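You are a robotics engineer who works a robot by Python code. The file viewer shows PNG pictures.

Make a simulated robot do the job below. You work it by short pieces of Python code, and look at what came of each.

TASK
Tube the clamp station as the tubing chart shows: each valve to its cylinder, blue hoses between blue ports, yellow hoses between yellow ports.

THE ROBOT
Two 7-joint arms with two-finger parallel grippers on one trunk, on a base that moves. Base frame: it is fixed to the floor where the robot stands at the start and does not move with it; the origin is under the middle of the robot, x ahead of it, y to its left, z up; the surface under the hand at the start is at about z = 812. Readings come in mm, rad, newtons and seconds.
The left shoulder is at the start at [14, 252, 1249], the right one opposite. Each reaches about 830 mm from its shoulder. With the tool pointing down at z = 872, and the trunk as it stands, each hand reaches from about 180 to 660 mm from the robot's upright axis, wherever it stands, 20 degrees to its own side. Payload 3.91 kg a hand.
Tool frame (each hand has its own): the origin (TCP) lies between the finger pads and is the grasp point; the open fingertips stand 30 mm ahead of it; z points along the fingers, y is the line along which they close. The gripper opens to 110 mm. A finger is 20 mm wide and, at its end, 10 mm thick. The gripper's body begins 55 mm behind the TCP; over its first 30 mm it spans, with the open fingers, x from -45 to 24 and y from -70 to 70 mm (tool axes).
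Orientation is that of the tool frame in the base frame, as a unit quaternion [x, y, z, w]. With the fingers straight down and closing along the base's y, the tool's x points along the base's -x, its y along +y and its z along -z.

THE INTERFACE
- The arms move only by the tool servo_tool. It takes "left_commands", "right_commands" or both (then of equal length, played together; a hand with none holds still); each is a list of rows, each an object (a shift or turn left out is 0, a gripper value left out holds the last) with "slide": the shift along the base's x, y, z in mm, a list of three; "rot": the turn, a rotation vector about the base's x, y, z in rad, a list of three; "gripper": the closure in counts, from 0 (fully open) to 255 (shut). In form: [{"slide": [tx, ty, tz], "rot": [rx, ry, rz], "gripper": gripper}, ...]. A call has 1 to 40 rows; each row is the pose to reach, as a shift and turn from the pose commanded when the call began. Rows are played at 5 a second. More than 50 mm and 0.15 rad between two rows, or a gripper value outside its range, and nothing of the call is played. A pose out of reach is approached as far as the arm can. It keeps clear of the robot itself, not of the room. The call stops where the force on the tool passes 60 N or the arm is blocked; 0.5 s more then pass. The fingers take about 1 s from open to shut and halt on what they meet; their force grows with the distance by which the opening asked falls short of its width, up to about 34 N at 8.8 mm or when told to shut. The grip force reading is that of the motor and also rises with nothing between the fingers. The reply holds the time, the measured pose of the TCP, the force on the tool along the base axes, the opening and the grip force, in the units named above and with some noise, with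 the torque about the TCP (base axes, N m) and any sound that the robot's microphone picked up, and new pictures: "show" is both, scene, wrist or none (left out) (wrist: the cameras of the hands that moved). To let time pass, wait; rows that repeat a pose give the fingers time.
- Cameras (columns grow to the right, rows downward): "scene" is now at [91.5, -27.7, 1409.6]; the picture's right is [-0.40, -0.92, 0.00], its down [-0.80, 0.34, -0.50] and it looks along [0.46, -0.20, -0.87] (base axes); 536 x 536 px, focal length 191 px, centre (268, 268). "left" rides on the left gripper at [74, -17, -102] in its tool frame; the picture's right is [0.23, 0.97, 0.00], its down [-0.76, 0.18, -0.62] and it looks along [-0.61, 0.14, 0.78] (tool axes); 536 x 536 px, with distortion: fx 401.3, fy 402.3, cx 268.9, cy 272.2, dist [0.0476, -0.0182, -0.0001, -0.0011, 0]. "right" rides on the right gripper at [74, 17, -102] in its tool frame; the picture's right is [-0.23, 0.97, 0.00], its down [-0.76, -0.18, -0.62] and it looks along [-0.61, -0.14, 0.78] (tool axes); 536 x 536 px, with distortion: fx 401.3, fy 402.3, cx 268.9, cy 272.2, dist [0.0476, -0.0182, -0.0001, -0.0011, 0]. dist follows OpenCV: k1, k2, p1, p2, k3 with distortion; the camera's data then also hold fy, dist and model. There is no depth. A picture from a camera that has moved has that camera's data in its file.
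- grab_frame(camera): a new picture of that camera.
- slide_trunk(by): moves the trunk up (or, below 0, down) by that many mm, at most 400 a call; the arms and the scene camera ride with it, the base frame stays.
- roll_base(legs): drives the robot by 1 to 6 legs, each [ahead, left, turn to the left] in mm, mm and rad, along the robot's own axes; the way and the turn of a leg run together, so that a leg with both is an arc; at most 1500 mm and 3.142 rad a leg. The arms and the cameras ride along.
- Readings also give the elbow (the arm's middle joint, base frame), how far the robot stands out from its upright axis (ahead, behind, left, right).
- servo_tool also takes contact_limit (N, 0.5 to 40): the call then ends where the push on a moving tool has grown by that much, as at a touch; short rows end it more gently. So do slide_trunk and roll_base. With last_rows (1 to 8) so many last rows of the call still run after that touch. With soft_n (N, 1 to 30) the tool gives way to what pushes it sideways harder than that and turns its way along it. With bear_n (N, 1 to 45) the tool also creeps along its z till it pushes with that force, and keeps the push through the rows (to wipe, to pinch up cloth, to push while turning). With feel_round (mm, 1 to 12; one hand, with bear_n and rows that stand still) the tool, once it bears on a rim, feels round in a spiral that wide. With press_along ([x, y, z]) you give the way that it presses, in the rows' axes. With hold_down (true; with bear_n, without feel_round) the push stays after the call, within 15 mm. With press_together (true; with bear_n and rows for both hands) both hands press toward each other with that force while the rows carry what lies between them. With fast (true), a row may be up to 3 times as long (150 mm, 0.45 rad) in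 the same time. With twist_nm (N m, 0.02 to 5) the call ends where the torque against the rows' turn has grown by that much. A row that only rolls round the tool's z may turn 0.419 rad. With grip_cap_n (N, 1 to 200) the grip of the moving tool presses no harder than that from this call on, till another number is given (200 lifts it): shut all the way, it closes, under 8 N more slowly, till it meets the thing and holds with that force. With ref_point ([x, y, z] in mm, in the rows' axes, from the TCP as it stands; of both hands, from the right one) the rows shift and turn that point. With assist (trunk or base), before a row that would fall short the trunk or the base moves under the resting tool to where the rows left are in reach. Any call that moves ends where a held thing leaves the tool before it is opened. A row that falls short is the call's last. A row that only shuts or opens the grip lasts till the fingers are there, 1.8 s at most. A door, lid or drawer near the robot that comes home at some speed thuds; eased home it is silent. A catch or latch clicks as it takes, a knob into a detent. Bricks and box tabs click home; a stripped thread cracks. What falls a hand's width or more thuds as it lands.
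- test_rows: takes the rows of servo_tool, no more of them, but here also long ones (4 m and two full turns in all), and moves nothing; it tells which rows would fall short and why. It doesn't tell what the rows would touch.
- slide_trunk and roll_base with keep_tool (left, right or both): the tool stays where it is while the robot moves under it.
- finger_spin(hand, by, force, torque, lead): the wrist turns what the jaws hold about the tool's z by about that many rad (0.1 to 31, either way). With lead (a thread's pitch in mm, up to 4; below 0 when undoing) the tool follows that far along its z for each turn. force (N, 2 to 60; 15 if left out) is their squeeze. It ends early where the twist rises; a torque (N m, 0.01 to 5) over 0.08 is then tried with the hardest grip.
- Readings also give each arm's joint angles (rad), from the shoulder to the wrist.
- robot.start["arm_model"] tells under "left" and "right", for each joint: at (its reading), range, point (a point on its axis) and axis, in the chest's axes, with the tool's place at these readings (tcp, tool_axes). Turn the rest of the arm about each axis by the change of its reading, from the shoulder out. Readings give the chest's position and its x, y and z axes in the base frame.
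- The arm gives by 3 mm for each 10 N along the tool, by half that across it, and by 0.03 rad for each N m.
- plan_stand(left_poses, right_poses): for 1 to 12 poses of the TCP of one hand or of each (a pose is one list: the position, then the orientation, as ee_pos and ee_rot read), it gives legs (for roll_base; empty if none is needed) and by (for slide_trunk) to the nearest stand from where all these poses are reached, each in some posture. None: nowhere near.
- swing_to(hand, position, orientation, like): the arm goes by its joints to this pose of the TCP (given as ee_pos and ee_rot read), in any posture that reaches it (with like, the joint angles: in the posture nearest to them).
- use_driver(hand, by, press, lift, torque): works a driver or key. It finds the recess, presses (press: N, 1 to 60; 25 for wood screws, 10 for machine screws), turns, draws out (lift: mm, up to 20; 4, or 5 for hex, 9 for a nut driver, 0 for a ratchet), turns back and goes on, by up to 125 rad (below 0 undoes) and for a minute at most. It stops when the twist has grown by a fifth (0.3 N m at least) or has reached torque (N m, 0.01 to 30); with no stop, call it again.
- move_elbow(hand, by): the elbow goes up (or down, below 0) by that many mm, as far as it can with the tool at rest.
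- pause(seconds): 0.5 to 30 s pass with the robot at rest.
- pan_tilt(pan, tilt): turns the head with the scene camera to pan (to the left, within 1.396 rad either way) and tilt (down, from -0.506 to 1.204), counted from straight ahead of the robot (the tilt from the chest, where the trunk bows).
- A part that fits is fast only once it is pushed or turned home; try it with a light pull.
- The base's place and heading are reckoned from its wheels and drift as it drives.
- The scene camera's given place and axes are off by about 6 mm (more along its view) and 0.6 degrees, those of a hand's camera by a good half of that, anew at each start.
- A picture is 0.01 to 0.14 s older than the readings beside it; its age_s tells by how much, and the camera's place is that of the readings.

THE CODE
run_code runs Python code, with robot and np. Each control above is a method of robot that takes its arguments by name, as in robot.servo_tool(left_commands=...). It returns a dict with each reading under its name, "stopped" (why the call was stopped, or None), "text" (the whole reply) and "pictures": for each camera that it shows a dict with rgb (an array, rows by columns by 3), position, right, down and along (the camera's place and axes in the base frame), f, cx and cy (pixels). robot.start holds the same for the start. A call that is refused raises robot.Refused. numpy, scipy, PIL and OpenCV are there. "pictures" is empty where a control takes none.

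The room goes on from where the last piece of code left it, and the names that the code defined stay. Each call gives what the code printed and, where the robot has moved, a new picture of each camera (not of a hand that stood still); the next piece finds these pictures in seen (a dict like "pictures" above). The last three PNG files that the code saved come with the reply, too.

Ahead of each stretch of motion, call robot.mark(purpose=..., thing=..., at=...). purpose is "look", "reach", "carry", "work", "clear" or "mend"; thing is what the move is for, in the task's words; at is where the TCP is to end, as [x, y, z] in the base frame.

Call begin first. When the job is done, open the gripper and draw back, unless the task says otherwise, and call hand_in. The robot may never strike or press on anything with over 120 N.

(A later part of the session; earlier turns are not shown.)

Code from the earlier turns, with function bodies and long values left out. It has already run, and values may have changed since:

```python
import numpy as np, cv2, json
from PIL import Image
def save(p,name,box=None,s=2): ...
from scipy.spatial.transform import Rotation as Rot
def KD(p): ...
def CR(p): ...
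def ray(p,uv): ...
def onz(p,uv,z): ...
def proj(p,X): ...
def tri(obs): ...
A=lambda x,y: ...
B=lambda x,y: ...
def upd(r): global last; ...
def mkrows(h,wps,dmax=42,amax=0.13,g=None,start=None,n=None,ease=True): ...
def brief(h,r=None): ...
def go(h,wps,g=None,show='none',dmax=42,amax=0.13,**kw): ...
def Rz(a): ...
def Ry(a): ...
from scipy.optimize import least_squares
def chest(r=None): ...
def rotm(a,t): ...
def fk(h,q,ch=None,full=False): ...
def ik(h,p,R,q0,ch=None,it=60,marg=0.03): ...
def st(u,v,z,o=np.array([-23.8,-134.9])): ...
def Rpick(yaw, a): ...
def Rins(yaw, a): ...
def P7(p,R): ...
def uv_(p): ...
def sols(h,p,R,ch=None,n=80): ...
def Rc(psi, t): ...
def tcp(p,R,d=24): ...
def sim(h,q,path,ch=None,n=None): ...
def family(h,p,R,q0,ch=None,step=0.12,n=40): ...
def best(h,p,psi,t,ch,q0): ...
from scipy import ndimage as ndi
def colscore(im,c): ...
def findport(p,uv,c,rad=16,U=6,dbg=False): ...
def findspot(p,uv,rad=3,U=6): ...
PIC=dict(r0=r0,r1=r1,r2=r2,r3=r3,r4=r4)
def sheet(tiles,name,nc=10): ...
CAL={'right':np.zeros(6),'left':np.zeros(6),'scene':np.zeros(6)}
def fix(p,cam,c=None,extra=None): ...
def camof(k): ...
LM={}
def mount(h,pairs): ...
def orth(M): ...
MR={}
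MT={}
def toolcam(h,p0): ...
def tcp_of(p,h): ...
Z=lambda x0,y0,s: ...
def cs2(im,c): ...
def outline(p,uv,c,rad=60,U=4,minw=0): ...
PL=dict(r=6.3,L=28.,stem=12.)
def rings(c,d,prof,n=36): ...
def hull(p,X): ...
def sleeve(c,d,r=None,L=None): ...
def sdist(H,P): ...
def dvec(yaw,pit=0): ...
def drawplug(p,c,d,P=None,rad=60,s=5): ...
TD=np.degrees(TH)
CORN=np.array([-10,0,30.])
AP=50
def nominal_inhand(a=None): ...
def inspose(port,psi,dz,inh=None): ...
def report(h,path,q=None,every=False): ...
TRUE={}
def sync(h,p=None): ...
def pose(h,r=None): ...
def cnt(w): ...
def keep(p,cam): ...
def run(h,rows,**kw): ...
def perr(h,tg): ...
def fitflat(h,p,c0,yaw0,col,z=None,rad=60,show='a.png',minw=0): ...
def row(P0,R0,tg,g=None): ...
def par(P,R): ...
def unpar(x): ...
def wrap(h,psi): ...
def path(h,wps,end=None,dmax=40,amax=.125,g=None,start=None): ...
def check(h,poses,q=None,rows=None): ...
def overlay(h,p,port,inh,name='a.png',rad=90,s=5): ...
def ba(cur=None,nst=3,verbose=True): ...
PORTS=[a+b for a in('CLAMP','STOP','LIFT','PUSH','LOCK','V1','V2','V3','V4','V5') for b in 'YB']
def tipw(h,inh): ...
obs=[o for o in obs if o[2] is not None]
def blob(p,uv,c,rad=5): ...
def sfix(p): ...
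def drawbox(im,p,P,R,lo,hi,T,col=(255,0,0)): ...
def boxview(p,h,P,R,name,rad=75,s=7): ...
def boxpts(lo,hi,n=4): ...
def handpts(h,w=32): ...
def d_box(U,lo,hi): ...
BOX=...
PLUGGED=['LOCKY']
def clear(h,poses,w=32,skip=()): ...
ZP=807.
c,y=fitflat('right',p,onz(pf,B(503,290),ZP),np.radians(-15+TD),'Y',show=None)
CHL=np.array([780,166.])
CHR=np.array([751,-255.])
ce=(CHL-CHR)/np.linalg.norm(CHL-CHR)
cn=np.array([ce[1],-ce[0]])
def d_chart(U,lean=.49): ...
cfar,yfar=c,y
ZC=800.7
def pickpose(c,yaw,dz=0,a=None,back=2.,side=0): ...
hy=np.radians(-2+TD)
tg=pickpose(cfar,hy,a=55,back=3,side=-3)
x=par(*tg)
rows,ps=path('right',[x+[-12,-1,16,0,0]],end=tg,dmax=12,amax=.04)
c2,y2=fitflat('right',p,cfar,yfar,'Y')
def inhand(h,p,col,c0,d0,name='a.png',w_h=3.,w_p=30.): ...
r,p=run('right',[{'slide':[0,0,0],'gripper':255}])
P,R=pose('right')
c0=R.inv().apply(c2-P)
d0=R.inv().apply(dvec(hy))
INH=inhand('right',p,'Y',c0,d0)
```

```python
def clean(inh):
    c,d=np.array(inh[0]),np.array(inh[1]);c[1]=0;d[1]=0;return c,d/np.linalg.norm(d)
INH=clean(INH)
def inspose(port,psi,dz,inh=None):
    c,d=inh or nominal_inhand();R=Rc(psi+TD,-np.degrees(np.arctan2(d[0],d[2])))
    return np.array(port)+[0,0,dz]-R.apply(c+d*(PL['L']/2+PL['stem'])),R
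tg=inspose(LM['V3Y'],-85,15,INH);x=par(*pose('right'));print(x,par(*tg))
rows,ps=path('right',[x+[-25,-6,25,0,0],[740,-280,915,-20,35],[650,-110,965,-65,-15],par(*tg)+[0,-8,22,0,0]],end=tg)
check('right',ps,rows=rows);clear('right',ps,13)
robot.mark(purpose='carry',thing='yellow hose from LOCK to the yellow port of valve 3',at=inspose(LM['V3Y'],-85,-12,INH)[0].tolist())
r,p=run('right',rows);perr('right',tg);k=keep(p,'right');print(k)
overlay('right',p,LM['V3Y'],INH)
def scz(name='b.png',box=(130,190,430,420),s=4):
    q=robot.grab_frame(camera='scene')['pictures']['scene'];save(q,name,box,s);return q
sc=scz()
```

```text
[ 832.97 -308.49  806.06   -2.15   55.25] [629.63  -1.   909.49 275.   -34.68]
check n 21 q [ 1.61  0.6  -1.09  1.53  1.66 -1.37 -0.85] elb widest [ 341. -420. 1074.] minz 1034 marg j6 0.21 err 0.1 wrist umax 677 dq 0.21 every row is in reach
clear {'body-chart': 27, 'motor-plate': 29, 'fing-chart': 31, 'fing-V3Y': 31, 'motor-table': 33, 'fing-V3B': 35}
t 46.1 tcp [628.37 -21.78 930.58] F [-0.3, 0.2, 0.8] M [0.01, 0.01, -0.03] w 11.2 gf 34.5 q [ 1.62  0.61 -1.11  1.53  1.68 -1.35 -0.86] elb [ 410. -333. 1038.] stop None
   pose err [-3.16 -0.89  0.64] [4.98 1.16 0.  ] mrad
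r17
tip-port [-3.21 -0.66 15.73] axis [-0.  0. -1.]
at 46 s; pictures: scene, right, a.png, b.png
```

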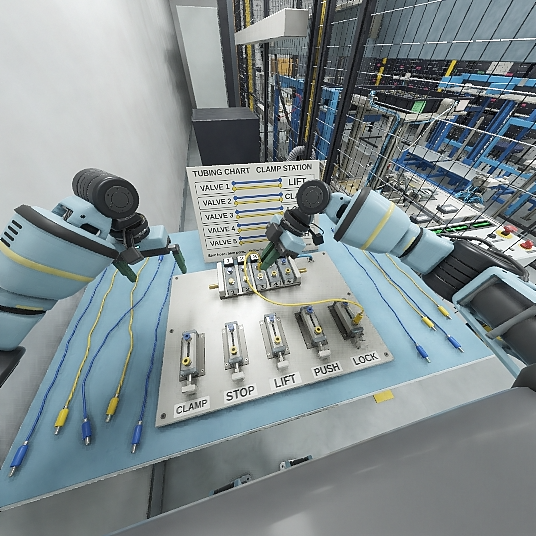

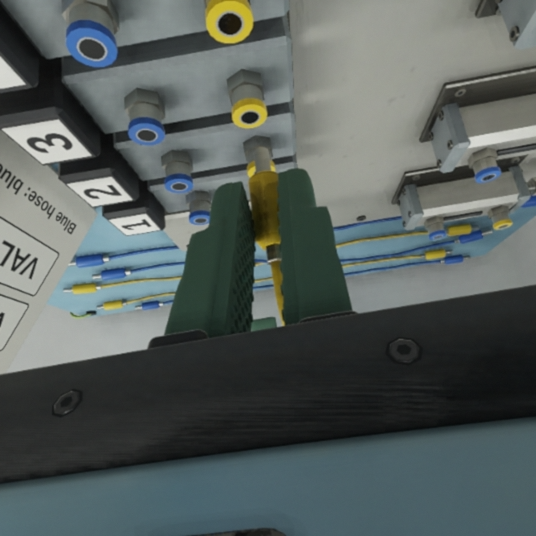

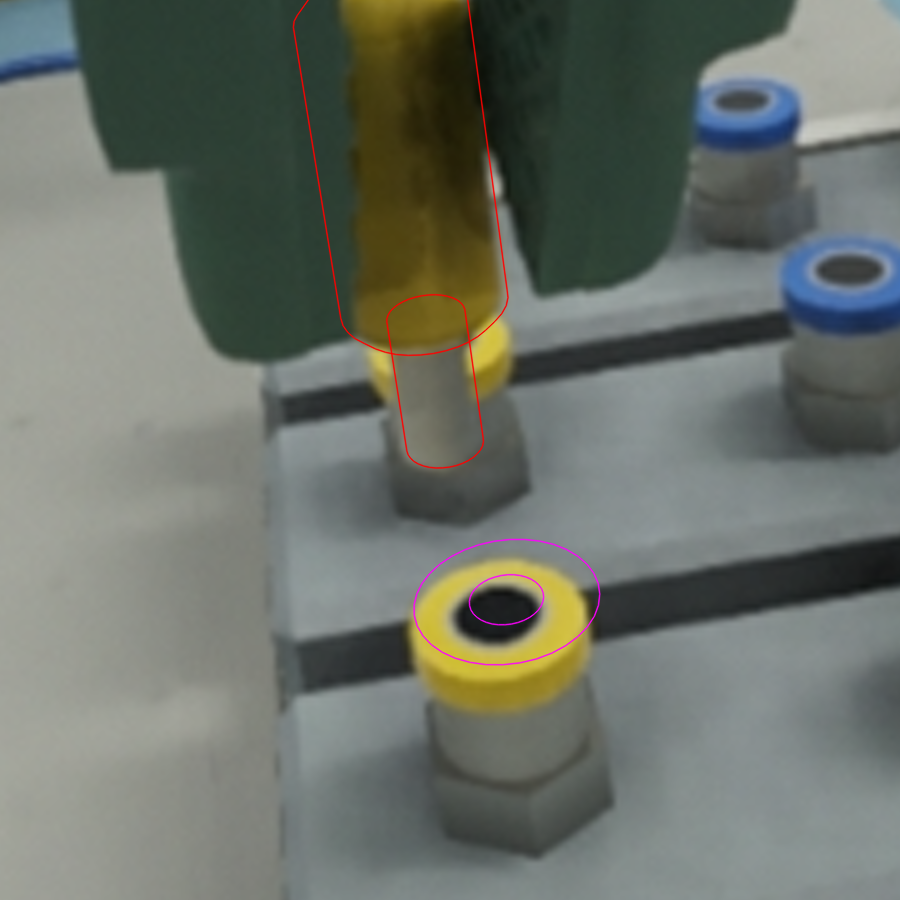

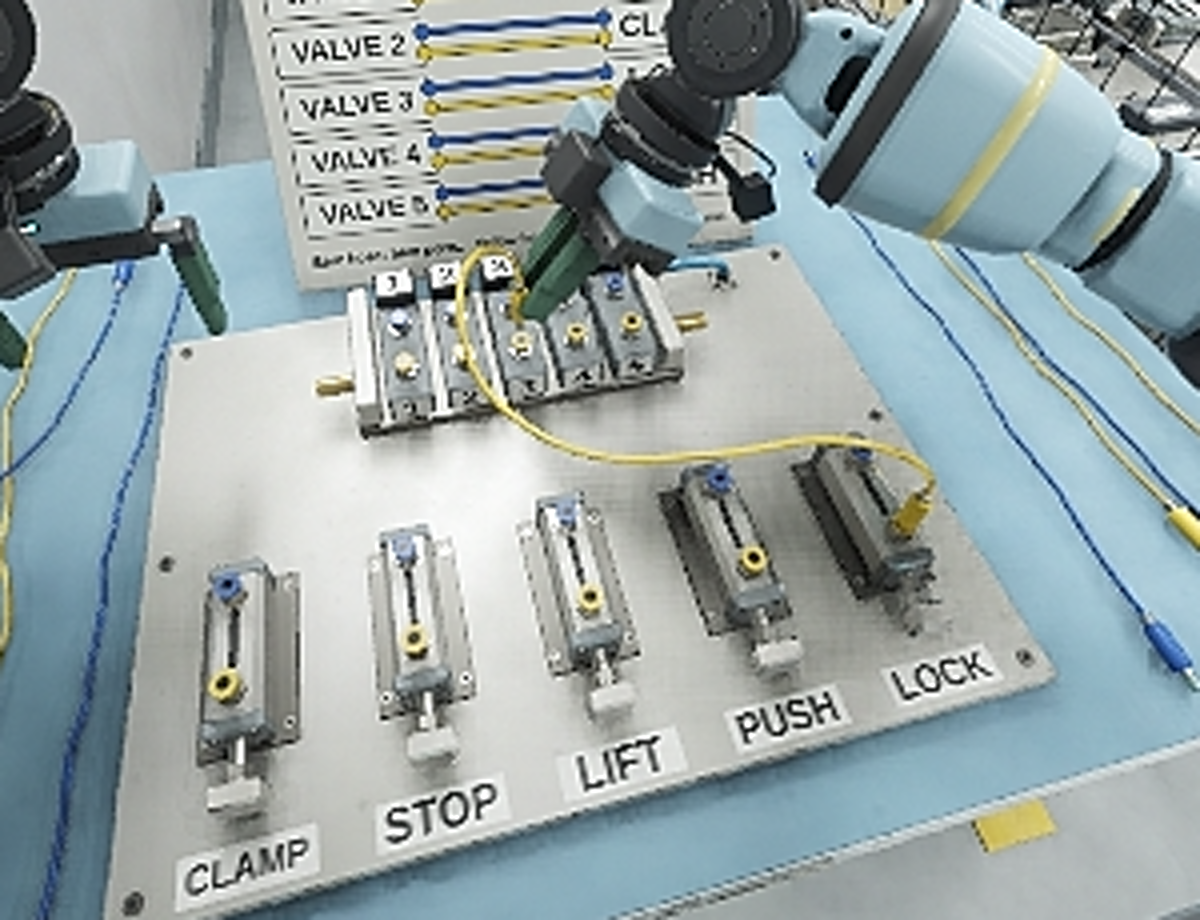

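```python
def findport2(p,X,c,U=5):
    ring=proj(p,rings(np.array(X),np.array([0,0,1.]),[(0,7.4),(-3.5,7.4)]));lo=np.floor(ring.min(0)-7).astype(int);hi=np.ceil(ring.max(0)+7).astype(int)
    if (ring.min(0)<1).any() or (ring.max(0)>534).any(): return None
    lo=np.clip(lo,0,535);hi=np.clip(hi,0,536)
    pa=cv2.resize(np.ascontiguousarray(p['rgb'][lo[1]:hi[1],lo[0]:hi[0]]),None,fx=U,fy=U,interpolation=cv2.INTER_CUBIC)
    s=cv2.GaussianBlur(colscore(pa,c),(0,0),U*.3);top=np.percentile(s,92)
    if top<45: return None
    m=s>0.62*top if c=='Y' else s>0.68*top
    lab,n=ndi.label(m);k=np.argmax(ndi.sum(m,lab,range(1,n+1)))+1;m=lab==k
    H=np.zeros(m.shape,np.uint8);cv2.fillConvexPoly(H,cv2.convexHull(np.argwhere(m)[:,::-1].astype(np.int32)),1)
    ar=cv2.contourArea(cv2.convexHull(ring.astype(np.float32)))
    if not .72<H.sum()/U/U/ar<1.2: return None
    inner=ndi.binary_opening((H>0)&~m,iterations=3);lab,n=ndi.label(inner)
    if n==0: return None
    sz=ndi.sum(inner,lab,range(1,n+1));k=np.argmax(sz)+1
    a0=cv2.contourArea(proj(p,rings(np.array(X),np.array([0,0,1.]),[(0,4.)])).astype(np.float32))
    if not .6<sz.max()/U/U/a0<1.45: return None
    cy,cx=ndi.center_of_mass(lab==k);return np.array([lo[0]+(cx+.5)/U-.5,lo[1]+(cy+.5)/U-.5])
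def locate(h,p,k=None,extra={},verbose=True):
    pf=fix(p,h);D={}
    for n in PORTS:
        if n in PLUGGED: continue
        v=LM[n]-pf['position']
        if v@pf['along']<60 or np.linalg.norm(v)>420 or v@pf['along']<.65*np.linalg.norm(v): continue
        u=findport2(pf,LM[n],n[-1])
        if u is not None and np.linalg.norm(u-proj(pf,LM[n]))<14: D[n]=u
    D.update(extra)
    if not D: print('no ports seen');return tcp_of(p,h),D
    sg=np.array([.002]*3+[1.]*3);X=np.array([LM[n] for n in D]);Uv=np.array(list(D.values()))
    f=least_squares(lambda x:np.r_[((np.atleast_2d(proj(fix(pf,h,x*sg),X))-Uv)/.35).ravel(),x],np.zeros(6),loss='soft_l1')
    q=fix(pf,h,f.x*sg);Rn=CR(q)@Rot.from_rotvec(CAL[h][:3]).as_matrix().T
    R=Rn@MR[h].T;P=q['position']-Rn@CAL[h][3:]-R@MT[h]
    e=np.linalg.norm(f.fun[:-6].reshape(-1,2),axis=1)*.35
    if verbose: print('seen',{n:round(float(x),1) for n,x in zip(D,e)},'shift',P-tcp_of(p,h)[0])
    if k:
        for n,x in zip(D,e):
            if x<1.5 and not any(o[0]==k and o[1]==n for o in obs): obs.append((k,n,D[n]))
    return (P,Rot.from_matrix(R)),D
EPS=np.array([.0012]*3+[.8]*3)
_,D=locate('right',p,'r17');locate('right',PIC['r15'],'r15');ba()
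TRUE['right'],D=locate('right',p)
print(tipw('right',INH)-LM['V3Y'])
def overlay(h,p,port,inh,name='a.png',rad=80,s=5,tp=None):
    P,R=tp or pose(h);q=dict(p);q['position']=P+R.apply(MT[h]);q['right'],q['down'],q['along']=(R.as_matrix()@MR[h]).T
    pf=fix(q,h);c=P+R.apply(inh[0]);d=R.apply(inh[1]);tip=c+d*(PL['L']/2+PL['stem'])
    uv=proj(pf,tip);x0,y0=int(uv[0])-rad,int(uv[1])-rad
    im=cv2.warpAffine(np.ascontiguousarray(p['rgb']),np.array([[s,0,(.5-x0)*s-.5],[0,s,(.5-y0)*s-.5]]),(2*rad*s,)*2,flags=cv2.INTER_CUBIC)
    T=lambda q:np.round(((q-[x0,y0]+.5)*s-.5)*8).astype(np.int32)
    for X in (sleeve(c,d,6.4),rings(c,d,[(PL['L']/2,3),(PL['L']/2+PL['stem'],3)])): cv2.polylines(im,[T(hull(pf,X))],True,(255,0,0),1,cv2.LINE_AA,3)
    for rr in (3,7.5): cv2.polylines(im,[T(proj(pf,rings(np.array(port),np.array([0,0,1.]),[(0,rr)])))],True,(255,0,255),1,cv2.LINE_AA,3)
    Image.fromarray(im[::-1,::-1].copy()).save(name);print('tip-port',tip-port,'axis',d)
overlay('right',p,LM['V3Y'],INH)
```

```text
seen {'CLAMPB': 0.5, 'STOPB': 0.3, 'V2B': 0.0, 'V3Y': 0.3, 'V3B': 0.2, 'V4B': 0.1} shift [ 1.12  1.61 -0.04]
seen {'V5Y': 0.1} shift [0.28 0.21 1.44]
right [-0.96  0.33  5.82  1.    3.15  3.78] sd [1.19 1.49 1.17 0.27 0.48 0.65]
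left [ 0.09  1.   -7.   -0.15  3.77 -7.86] sd [4.84 4.76 2.35 0.88 0.89 0.83]
scene [-0.  0.  0. -0.  0. -0.] sd [10. 10. 10.  7.  7. 10.]
base [[0.03, 1.09, 1.91], [0.0, -0.0, 0.0], [-0.0, 0.0, -0.0]] finger [ 9.72 56.   29.78] grid [ 408.35 -211.17   -8.79  190.06   41.71   41.88   53.98   99.97   -0.08] [0.55 0.74 1.69 0.49 0.21 0.15 0.19 0.23 0.23]
r0 11 0.06/0.18; r1 18 0.07/0.17; r11 1 0.02/0.02; r12 1 0.02/0.02; r14 10 0.14/0.38; r15 1 0.04/0.06; r17 6 0.12/0.32; r2 3 0.22/0.43; r3 14 0.09/0.36; r4 8 0.22/0.80; right 4 0.25/0.47; left 4 0.22/0.44
E {'r14': [-0.1, -0.7, -0.2], 'r15': [-0.0, 1.1, -0.1], 'r17': [0.0, 0.0, 0.7], 'r2': [0.5, 0.2, -0.6], 'r3': [0.1, 0.6, 0.4], 'r4': [-0.4, -0.9, 0.3]}
{'LOCKY': [437.1, -200.0, 863.9], 'LOCKB': [491.0, -200.5, 863.9], 'CLAMPY': [440.6, 199.8, 863.9], 'V1Y': [629.6, 81.9, 867.8], 'V3Y': [628.8, -1.7, 867.8], 'V3B': [670.6, -2.2, 867.8], 'V5B': [669.9, -86.0, 867.8], 'sPn': [358.6, -255.0, 813.2]}
seen {'CLAMPB': 0.3, 'STOPB': 0.2, 'V2B': 0.0, 'V3Y': 0.1, 'V3B': 0.1, 'V4B': 0.1} shift [ 0.15  0.6  -0.23]
[-2.11  0.27 16.05]
tip-port [-2.11  0.27 16.05] axis [-0.  0. -1.]
at 46 s; pictures: a.png
```

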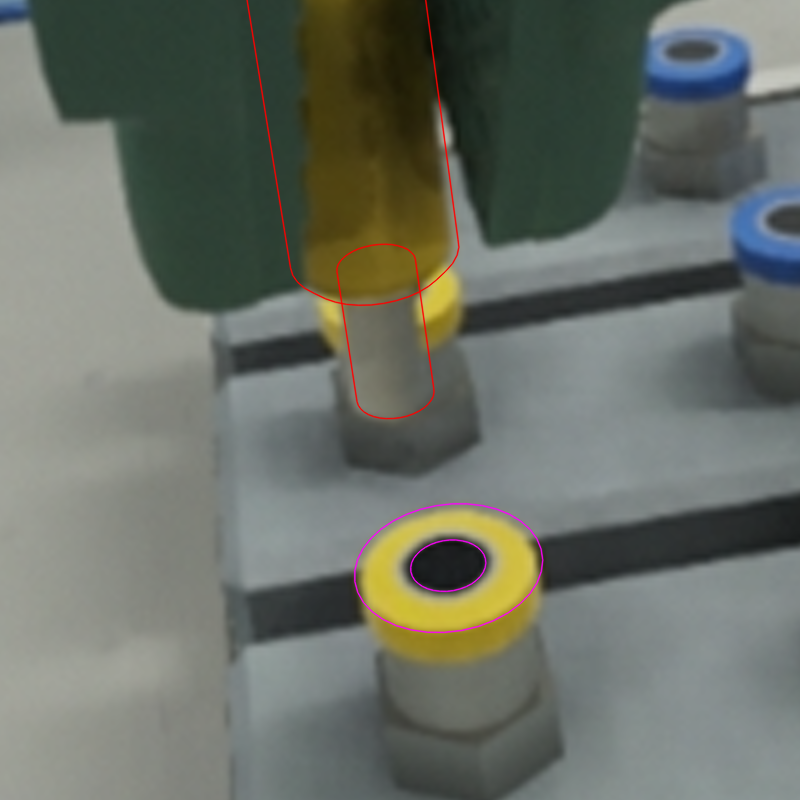

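```python
def repose(p,h,tp=None):
    P,R=tp or pose(h);q=dict(p);q['position']=P+R.apply(MT[h]);q['right'],q['down'],q['along']=(R.as_matrix()@MR[h]).T;return q
RAW={}
def run(h,rows,gain=.45,quiet=False,**kw):
    P0,R0=TRUE[h]
    r=upd(robot.servo_tool(**{h+'_commands':rows},**kw));p=robot.grab_frame(camera=h)['pictures'][h]
    Pm,Rm=tcp_of(p,h);RAW[h]=(Pm,Rm)
    Pc=P0+np.array(rows[-1].get('slide',[0,0,0]));Rcm=Rot.from_rotvec(rows[-1].get('rot',[0,0,0]))*R0
    free=np.linalg.norm(r[h+'_force'])<2.5;dev=Pm-Pc
    if r['stopped'] or(free and np.linalg.norm(dev)>5): TRUE[h]=(Pm,Rm)
    elif free: TRUE[h]=(Pc+gain*dev,Rot.from_rotvec(gain*(Rm*Rcm.inv()).as_rotvec())*Rcm)
    else: TRUE[h]=(Pc,Rcm)
    print('t',r['t'],'tcp',uv_(Pm).round(1),'dev',dev.round(1),'F',r[h+'_force'],'w',r[h+'_grip_width'],'gf',r[h+'_finger_force'],'q',np.array(r[h+'_joint angles']),'elb',uv_(r[h+'_elbow']).round(0),'heard',r.get('heard'),'stop',r['stopped'])
    ex=[l for l in r['text'].split('\n') if not any(l.startswith(a) for a in('t:','left_','right_','trunk tr','robot x','stands','chest','head pan','right joints','left joints','heard','stopped'))]
    if ex: print('  ',ex)
    return r,p
def depth(h,inh,port):
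    P,R=RAW[h];return (P+R.apply(inh[0]+inh[1]*(PL['L']/2+PL['stem']))-port)
def insert(h,n,inh,adj=(0,0,0),what=None):
    port=LM[n];off=tipw(h,inh)-port-np.array(adj);P0=pose(h)[0]
    robot.mark(purpose='work',thing=what or 'push the hose home into port '+n,at=(P0-off-[0,0,11.3]).tolist())
    zs=[z for z in(10,6,3,1,-1,-3,-5) if z<off[2]-1.5]
    rows=[{'slide':[-off[0],-off[1],z-off[2]]} for z in zs]
    r,p=run(h,rows,contact_limit=6,gain=0);d=depth(h,inh,port);print('   depth',d)
    if d[2]>-3 : print('NOT IN');return False,p
    return home(h,n,inh)
def home(h,n,inh,goal=-17.5):
    port=LM[n];z0=(tipw(h,inh)-port)[2]
    rows=[{'slide':[0,0,z]} for z in np.linspace(0,goal-z0,6)[1:]]
    r,p=run(h,rows,contact_limit=28,gain=0);d=depth(h,inh,port);print('   depth',d)
    if 'snap' not in str(r.get('heard')): print('NO SNAP');return False,p
    z0=(tipw(h,inh)-port)[2];up=-8.3-z0
    r,p=run(h,[{'slide':[0,0,up*.6]},{'slide':[0,0,up]}],gain=0);print('   depth',depth(h,inh,port))
    ok=r[h+'_force'][2]<-3.5
    if ok: PLUGGED.append(n)
    else: print('PULL?')
    return ok,p
ok,p=insert('right','V3Y',INH,what='push the yellow hose into the yellow port of valve 3')
overlay('right',p,LM['V3Y'],INH,tp=RAW['right']);sc=scz()
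```

```text
t 48.5 tcp [631.2 -21.  914. ] dev [ 0.6 -0.   4.7] F [-1.5, -2.1, -0.7] w 11.2 gf 34.2 q [ 1.62  0.61 -1.14  1.51  1.68 -1.33 -0.88] elb [ 406. -330. 1036.] heard None stop stopped in row 7 (right hand): the force on the tool changed by as much as was asked; the commanded pose now lies on the row's line, as far along as the tool got
   depth [ 0.42 -0.27 -0.41]
NOT IN
tip-port [ 0.42 -0.27 -0.41] axis [-0. -0. -1.]
at 48 s; pictures: scene, right, a.png, b.png
```

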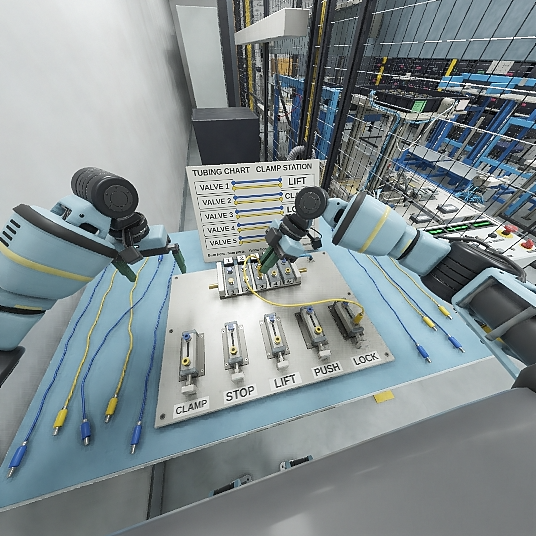

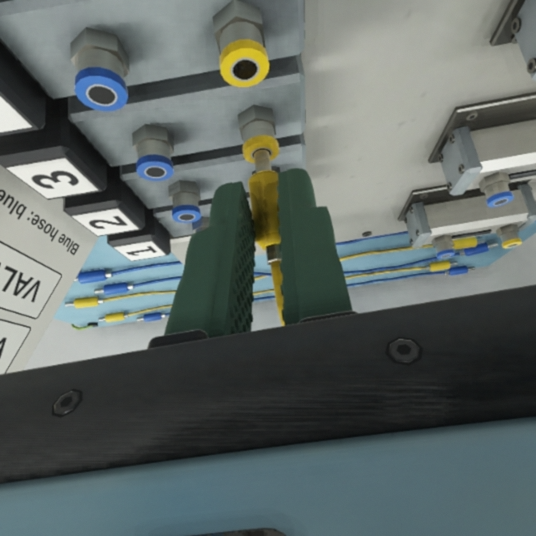

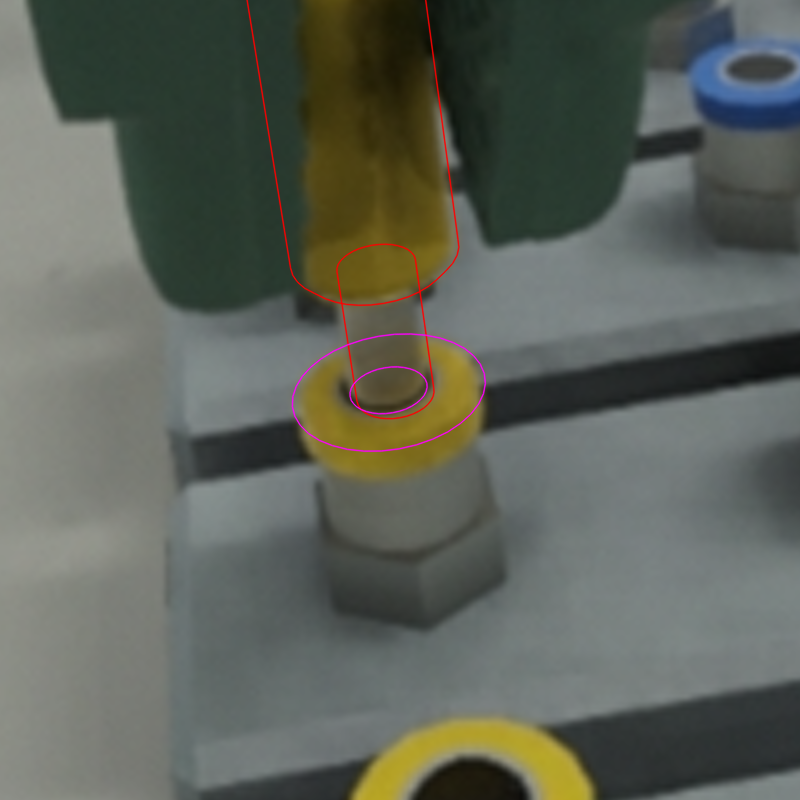

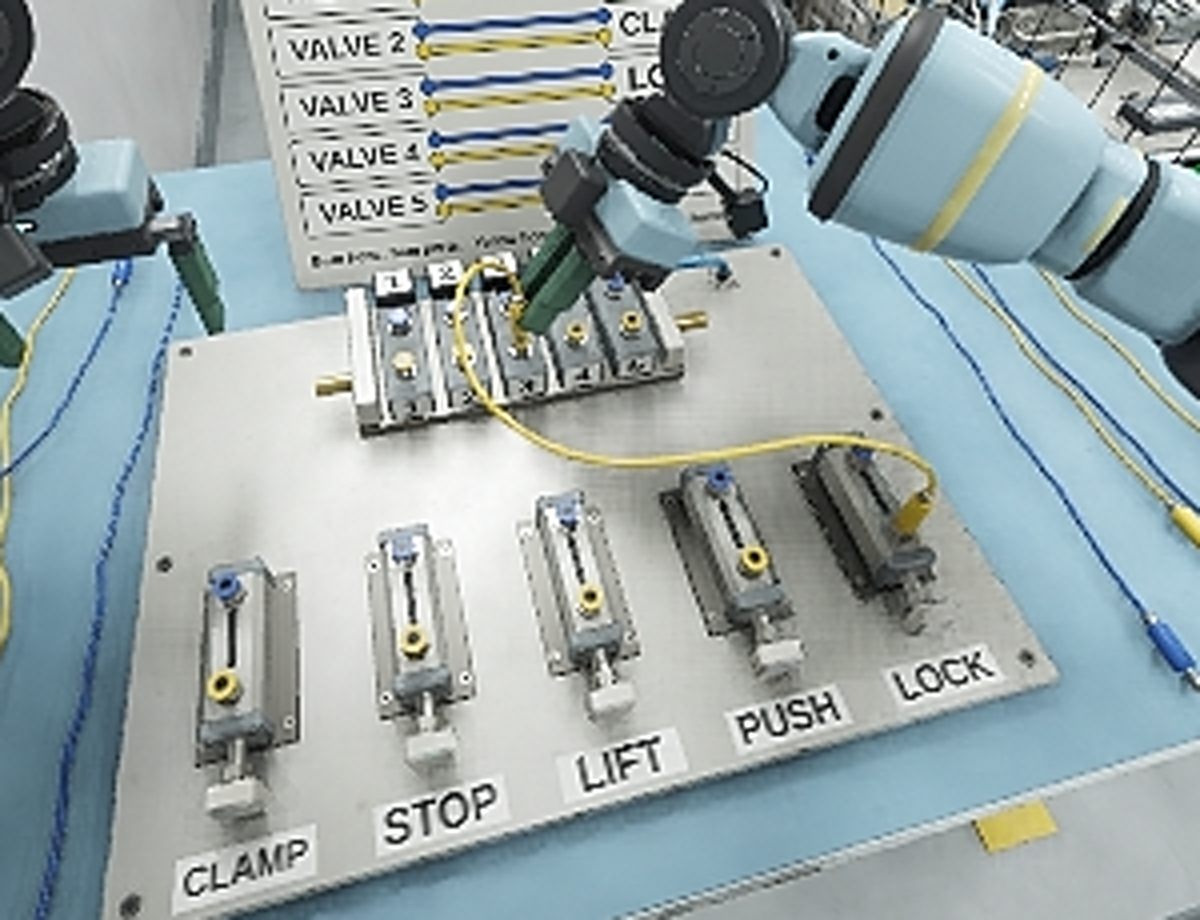

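```python
rows=[{'slide':[-.5,-.7,z]} for z in (-.5,-2,-3.5,-5)]
r,p=run('right',rows,contact_limit=10,gain=0);d=depth('right',INH,LM['V3Y']);print(d)
if d[2]<-3: ok,p=home('right','V3Y',INH)
overlay('right',p,LM['V3Y'],INH,tp=RAW['right'])
```

```text
t 49.6 tcp [633.  -21.7 911.3] dev [ 2.1 -0.3  2.3] F [-1.6, -0.4, 4.3] w 11.2 gf 34.2 q [ 1.61  0.61 -1.14  1.51  1.68 -1.32 -0.89] elb [ 411. -329. 1036.] heard None stop None
[ 2.36 -0.97 -2.97]
tip-port [ 2.36 -0.97 -2.97] axis [ 0.    0.01 -1.  ]
at 50 s; pictures: scene, a.png
```

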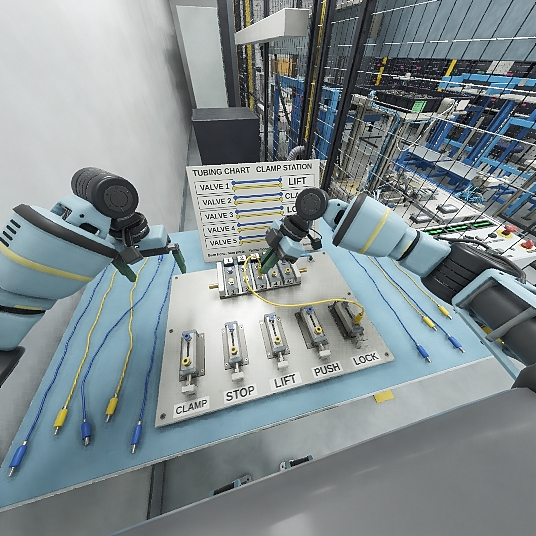

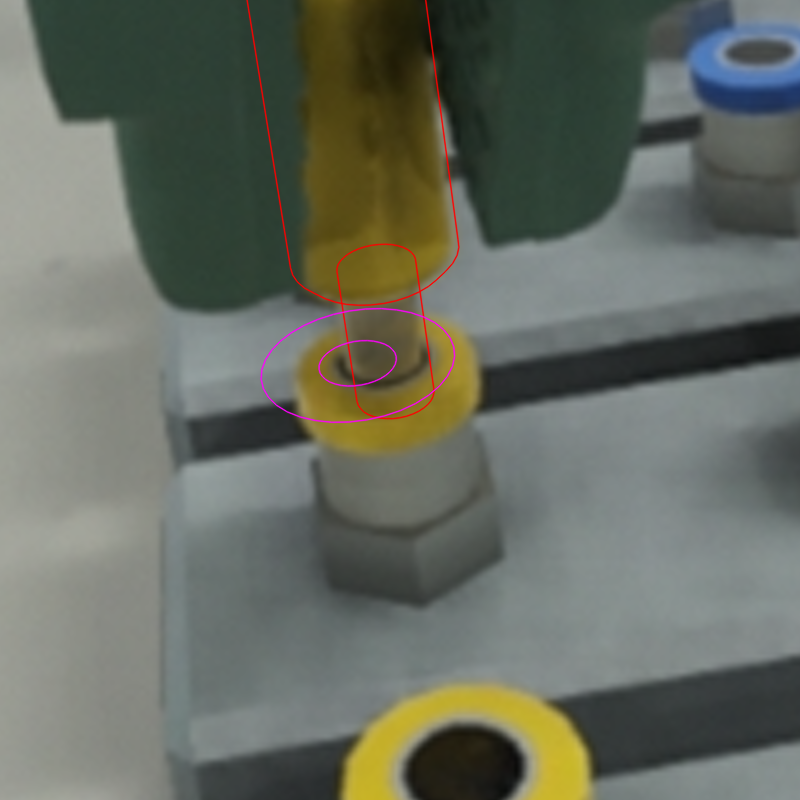

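```python
ok,p=home('right','V3Y',INH)
overlay('right',p,LM['V3Y'],INH,tp=RAW['right'])
```

```text
t 50.9 tcp [630.5 -22.8 902.8] dev [-0.5 -1.   5.9] F [-2.7, -3.4, 11.3] w 11.2 gf 33.7 q [ 1.59  0.61 -1.14  1.5   1.68 -1.31 -0.9 ] elb [ 405. -328. 1029.] heard snap stop None
   depth [ -0.28  -1.34 -11.32]
t 51.6 tcp [631.2 -22.4 903.8] dev [ 0.3 -0.7 -2.3] F [-1.2, -0.8, -5.4] w 11.2 gf 34.5 q [ 1.6   0.61 -1.14  1.51  1.67 -1.32 -0.89] elb [ 409. -330. 1028.] heard None stop None
   depth [  0.31  -1.6  -10.55]
tip-port [  0.31  -1.6  -10.55] axis [-0.  0. -1.]
at 52 s; pictures: scene, right, a.png
```

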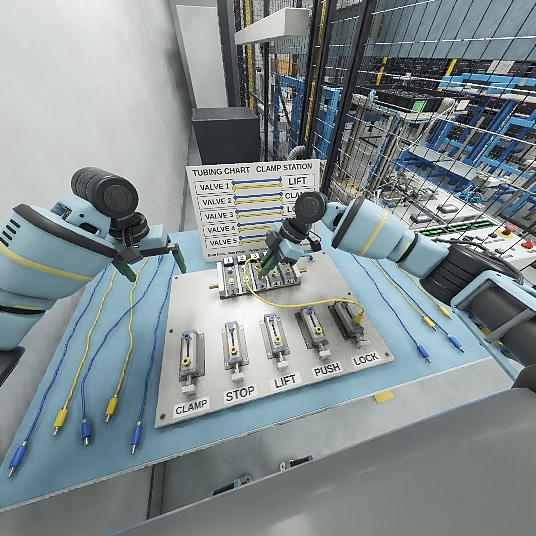

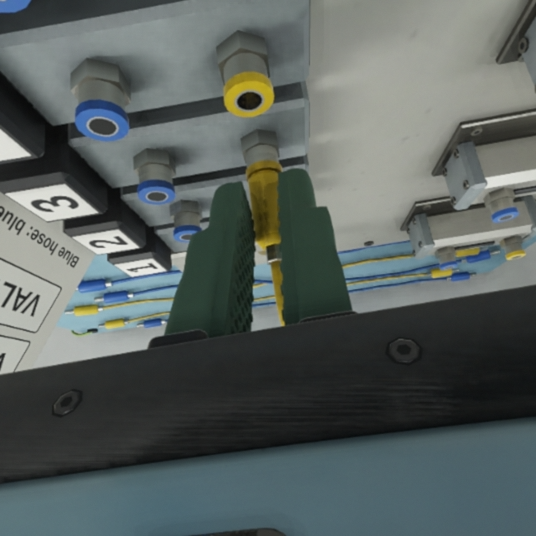

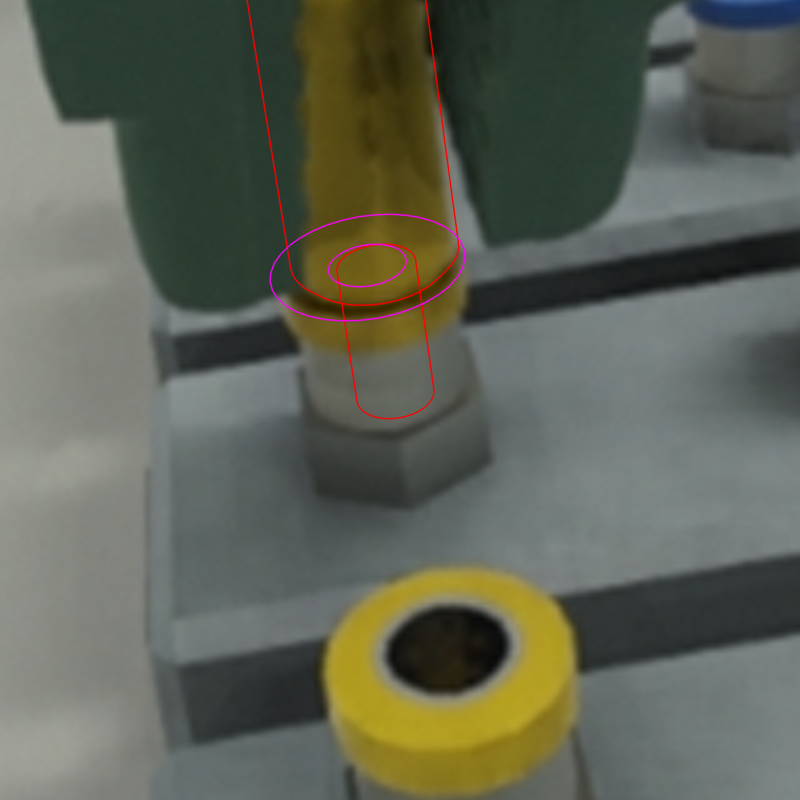

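```python
cb,yb=fitflat('right',PIC['r12'],st(343,-350,ZP),np.radians(179+TD),'B',show=None)
def leave(h,wps,end,w=27,wr=24,back=38,up=14,relax=2.5,**kw):
    """open, draw back off the plug, and go on to 'end'"""
    P0,R0=pose(h);start=(P0-[0,0,relax],R0);x=par(*start);a=np.radians(x[3])
    rows,ps=path(h,[x+[back*np.cos(a),back*np.sin(a),up,0,0]]+wps,end=end,start=start,g=cnt(w),**kw)
    rows=[{'slide':[0,0,0],'gripper':cnt(wr)}]*2+[dict(r,gripper=cnt(wr) if i<2 else cnt(w)) for i,r in enumerate(rows)]
    rows=[dict(r,slide=(np.array(r['slide'])-[0,0,relax]).tolist()) for r in rows]
    return rows,ps
tg=pickpose(cb,yb,35)
rows,ps=leave('right',[[590,-170,965,-110,-15],[430,-325,930,-160,30]],tg)
check('right',ps,rows=rows);clear('right',ps,27,skip=('V3Y',))
```

```text
plug [ 343.14 -349.76  807.  ] yaw 178.5 res 0.16 n 250
check n 21 q [ 1.87  1.31 -1.84  1.82  1.87 -1.91  0.55] elb widest [ 253. -474. 1112.] minz 1033 marg j6 0.00 err 0.0 wrist umax 644 dq 0.15 every row is in reach
clear {'fing-V4Y': 13, 'fing-V4B': 14, 'fing-valves': 22, 'fing-V3B': 24, 'fing-V5Y': 29, 'fing-V5B': 30}
at 52 s; pictures: scene
```

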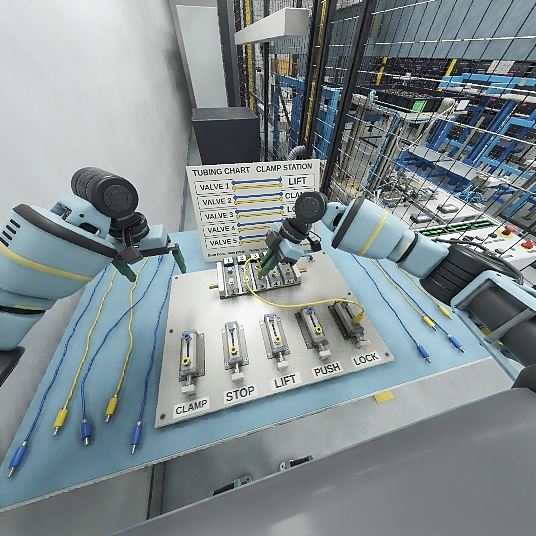

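```python
rows,ps=leave('right',[[590,-170,965,-110,-15],[430,-325,930,-160,30]],tg,back=34,up=26)
robot.mark(purpose='reach',thing='near plug of the first blue hose',at=pickpose(cb,yb)[0].tolist())
r,p=run('right',rows);perr('right',tg)
cb,yb=fitflat('right',repose(p,'right'),cb,yb,'B');sc=scz()
```

```text
t 56.6 tcp [ 361.9 -350.1  863.5] dev [0.2 0.1 0.9] F [-0.2, 0.6, -1.1] w 27.1 gf 0.0 q [ 1.77  1.31 -1.75  1.81  1.85 -1.93  0.56] elb [ 250. -472. 1105.] heard None stop None
   pose err [0.1  0.07 0.39] [-1.52  0.42 -0.04] mrad
plug [ 344.13 -348.94  807.  ] yaw 178.6 res 0.19 n 215
at 57 s; pictures: scene, right, a.png, b.png
```

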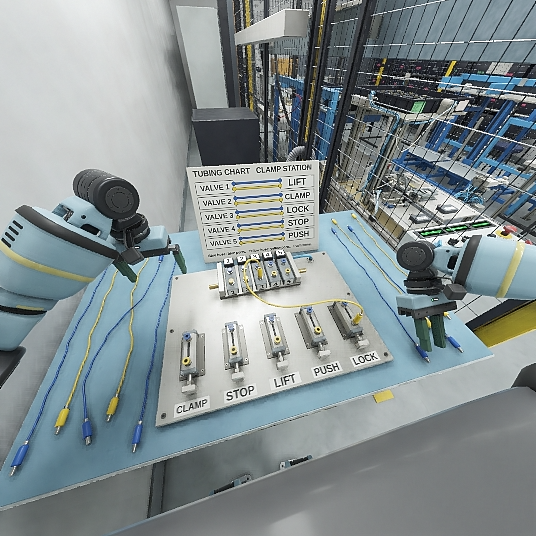

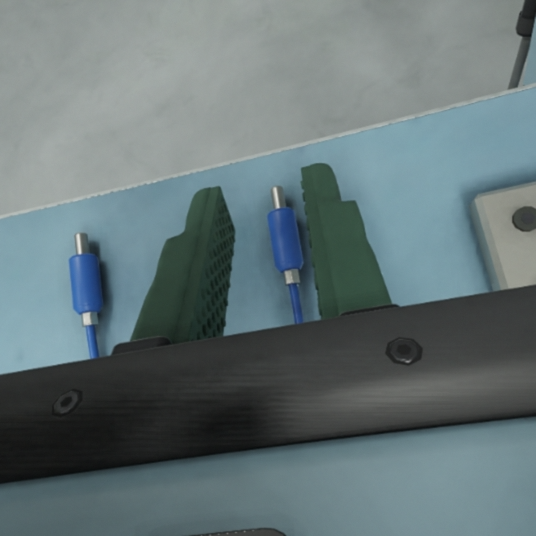

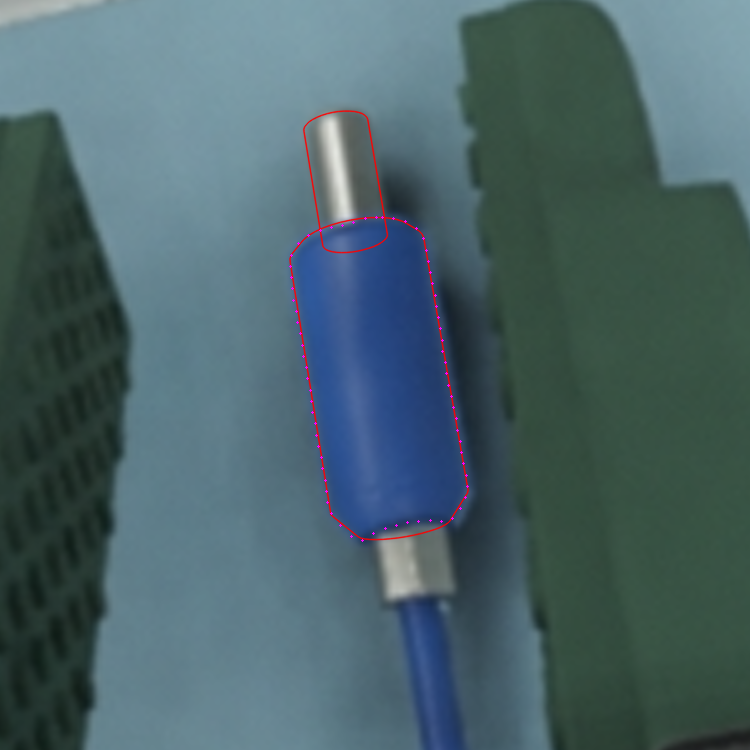

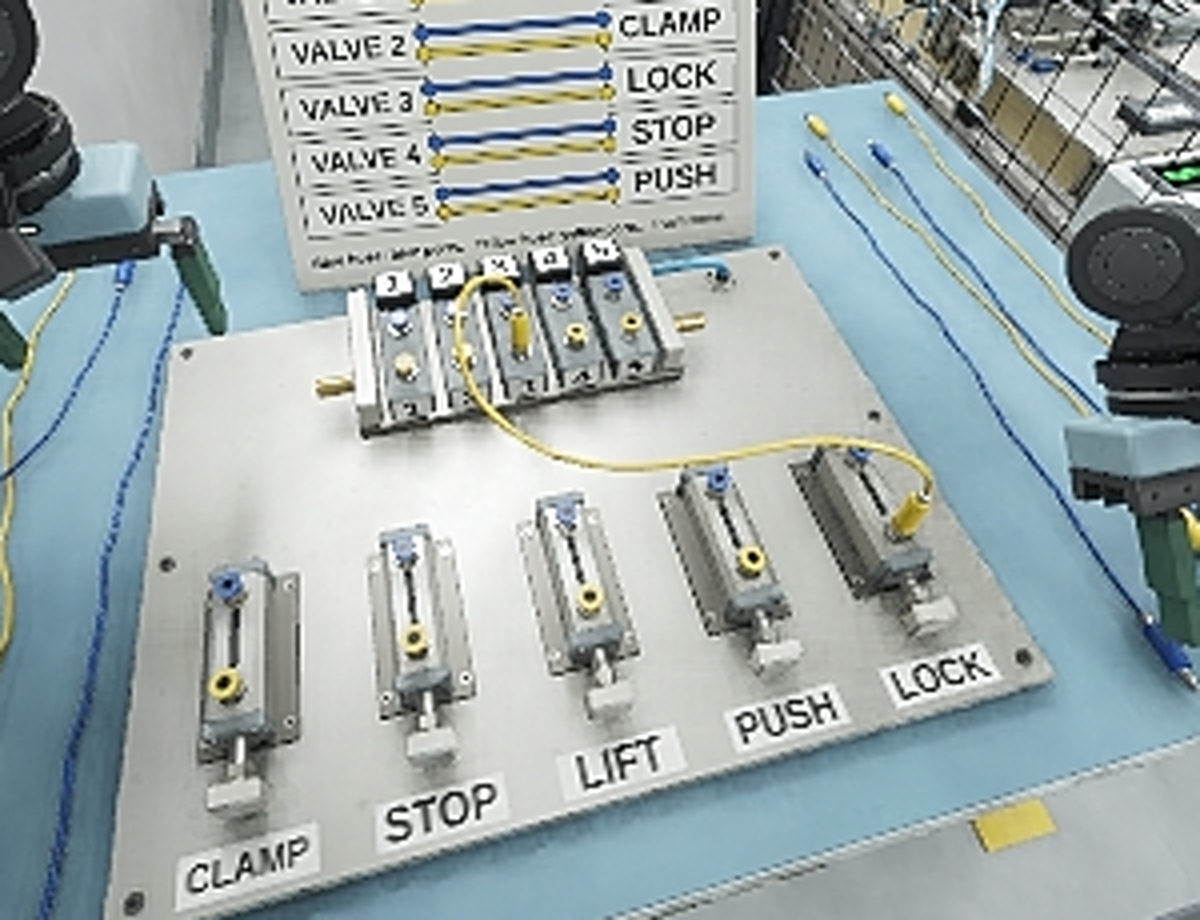

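```python
def pick(h,c,yaw,col,a=None,back=2.,side=0,dz=0,via=None,**kw):
    tg=pickpose(c,yaw,dz,a=a,back=back,side=side);x=par(*tg)
    rows,ps=path(h,via if via is not None else [x+[0,0,9,0,0]],end=tg,dmax=18,amax=.07)
    rows.append(dict(rows[-1],gripper=255))
    r,p=run(h,rows,**kw)
    P,R=pose(h);cz=(P+R.apply(CORN))[2];print('   corner z %.1f'%cz)
    d0=R.inv().apply(dvec(yaw));n0=np.cross([0,1,0],d0);hgt=np.clip(c[2]-cz,5.3,6.5) if dz==0 else c[2]-cz
    c0=CORN+d0*back+n0*hgt
    inh=inhand(h,p,col,c0,d0,w_h=6)
    return clean(inh),p
INH,p=pick('right',cb,yb,'B')
```

```text
t 58.2 tcp [ 365.3 -350.5  827.7] dev [ 2.4 -1.5  0.1] F [0.0, -0.4, 0.6] w 11.5 gf 34.3 q [ 1.81  1.26 -1.87  1.76  1.84 -1.84  0.52] elb [ 264. -471. 1098.] heard None stop None
   corner z 800.7
inhand [-3.1   0.12 28.49] [ 0.64 -0.03  0.77] dx [ 1.29 -0.01  0.    0.12 -0.03] res 0.38 n 159
at 58 s; pictures: scene, right, a.png
```

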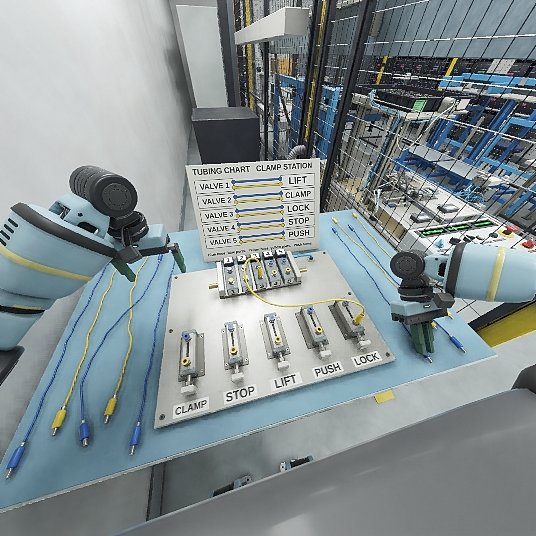

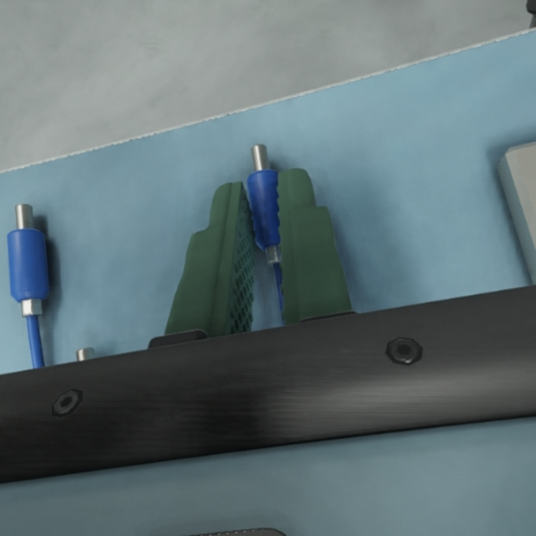

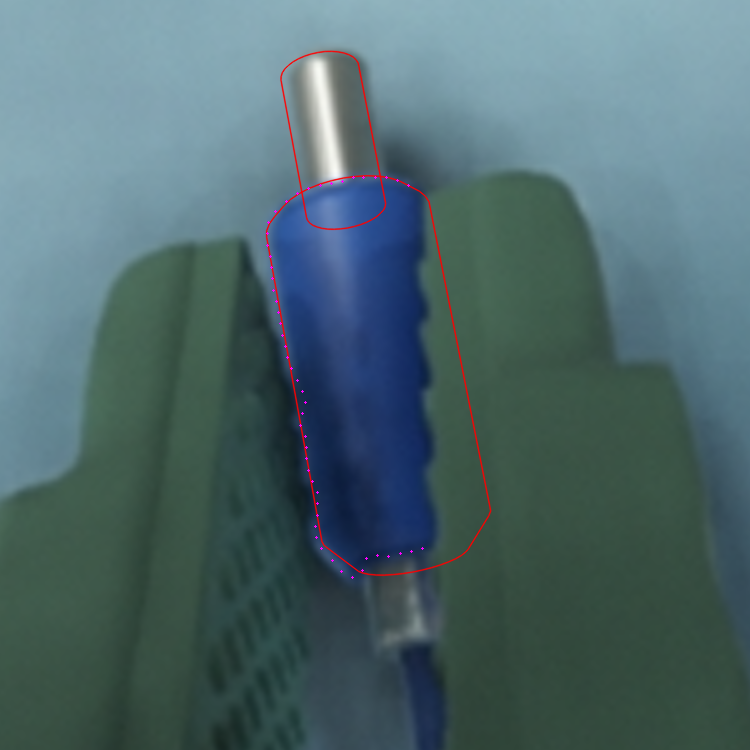

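```python
def carry(h,n,psi,wps,inh,what,dz=15,dry=False,above=18,lat=8):
    tg=inspose(LM[n],psi,dz,inh);x=par(*tg);a=np.radians(psi)
    rows,ps=path(h,wps+[x+[lat*np.cos(a),lat*np.sin(a),above,0,0]],end=tg)
    check(h,ps,rows=rows);clear(h,ps[1:]+[inspose(LM[n],psi,-11,inh)],13,skip=(n,))
    if dry: return
    robot.mark(purpose='carry',thing=what,at=inspose(LM[n],psi,-11.3,inh)[0].tolist())
    r,p=run(h,rows);k=keep(p,h)
    locate(h,p,k,verbose=False)
    TRUE[h],D=locate(h,repose(p,h))
    overlay(h,p,LM[n],inh);return p
x=par(*pose('right'))
p=carry('right','LOCKB',-90,[x+[6,2,45,3,-4],[440,-290,925,225,5]],INH,'blue hose to the blue port of LOCK',lat=25,above=10);sc=scz()
```

```text
check n 21 q [ 1.96  1.41 -1.69  1.98  2.14 -1.07 -1.22] elb widest [ 174. -493. 1135.] minz 1106 marg j6 0.07 err 0.0 wrist umax 508 dq 0.17 every row is in reach
clear {'fing-cyl0': 18, 'fing-LOCKY': 22, 'fing-plate': 56, 'body-LOCKY': 61, 'motor-LOCKY': 67, 'fing-cyl1': 84}
t 62.9 tcp [ 492.  -220.6  924.1] dev [1.1 0.5 0.5] F [-1.1, -0.5, -0.5] w 11.5 gf 33.9 q [ 1.81  1.41 -1.55  1.98  2.12 -1.07 -1.22] elb [ 226. -486. 1125.] heard None stop None
seen {'PUSHY': 0.2, 'LOCKB': 0.0, 'V4Y': 0.4, 'V4B': 0.4, 'V5Y': 0.2, 'V5B': 0.2} shift [-0.66  1.   -0.46]
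tip-port [-0.14  1.27 14.78] axis [ 0.  0. -1.]
at 63 s; pictures: scene, right, a.png, b.png
```

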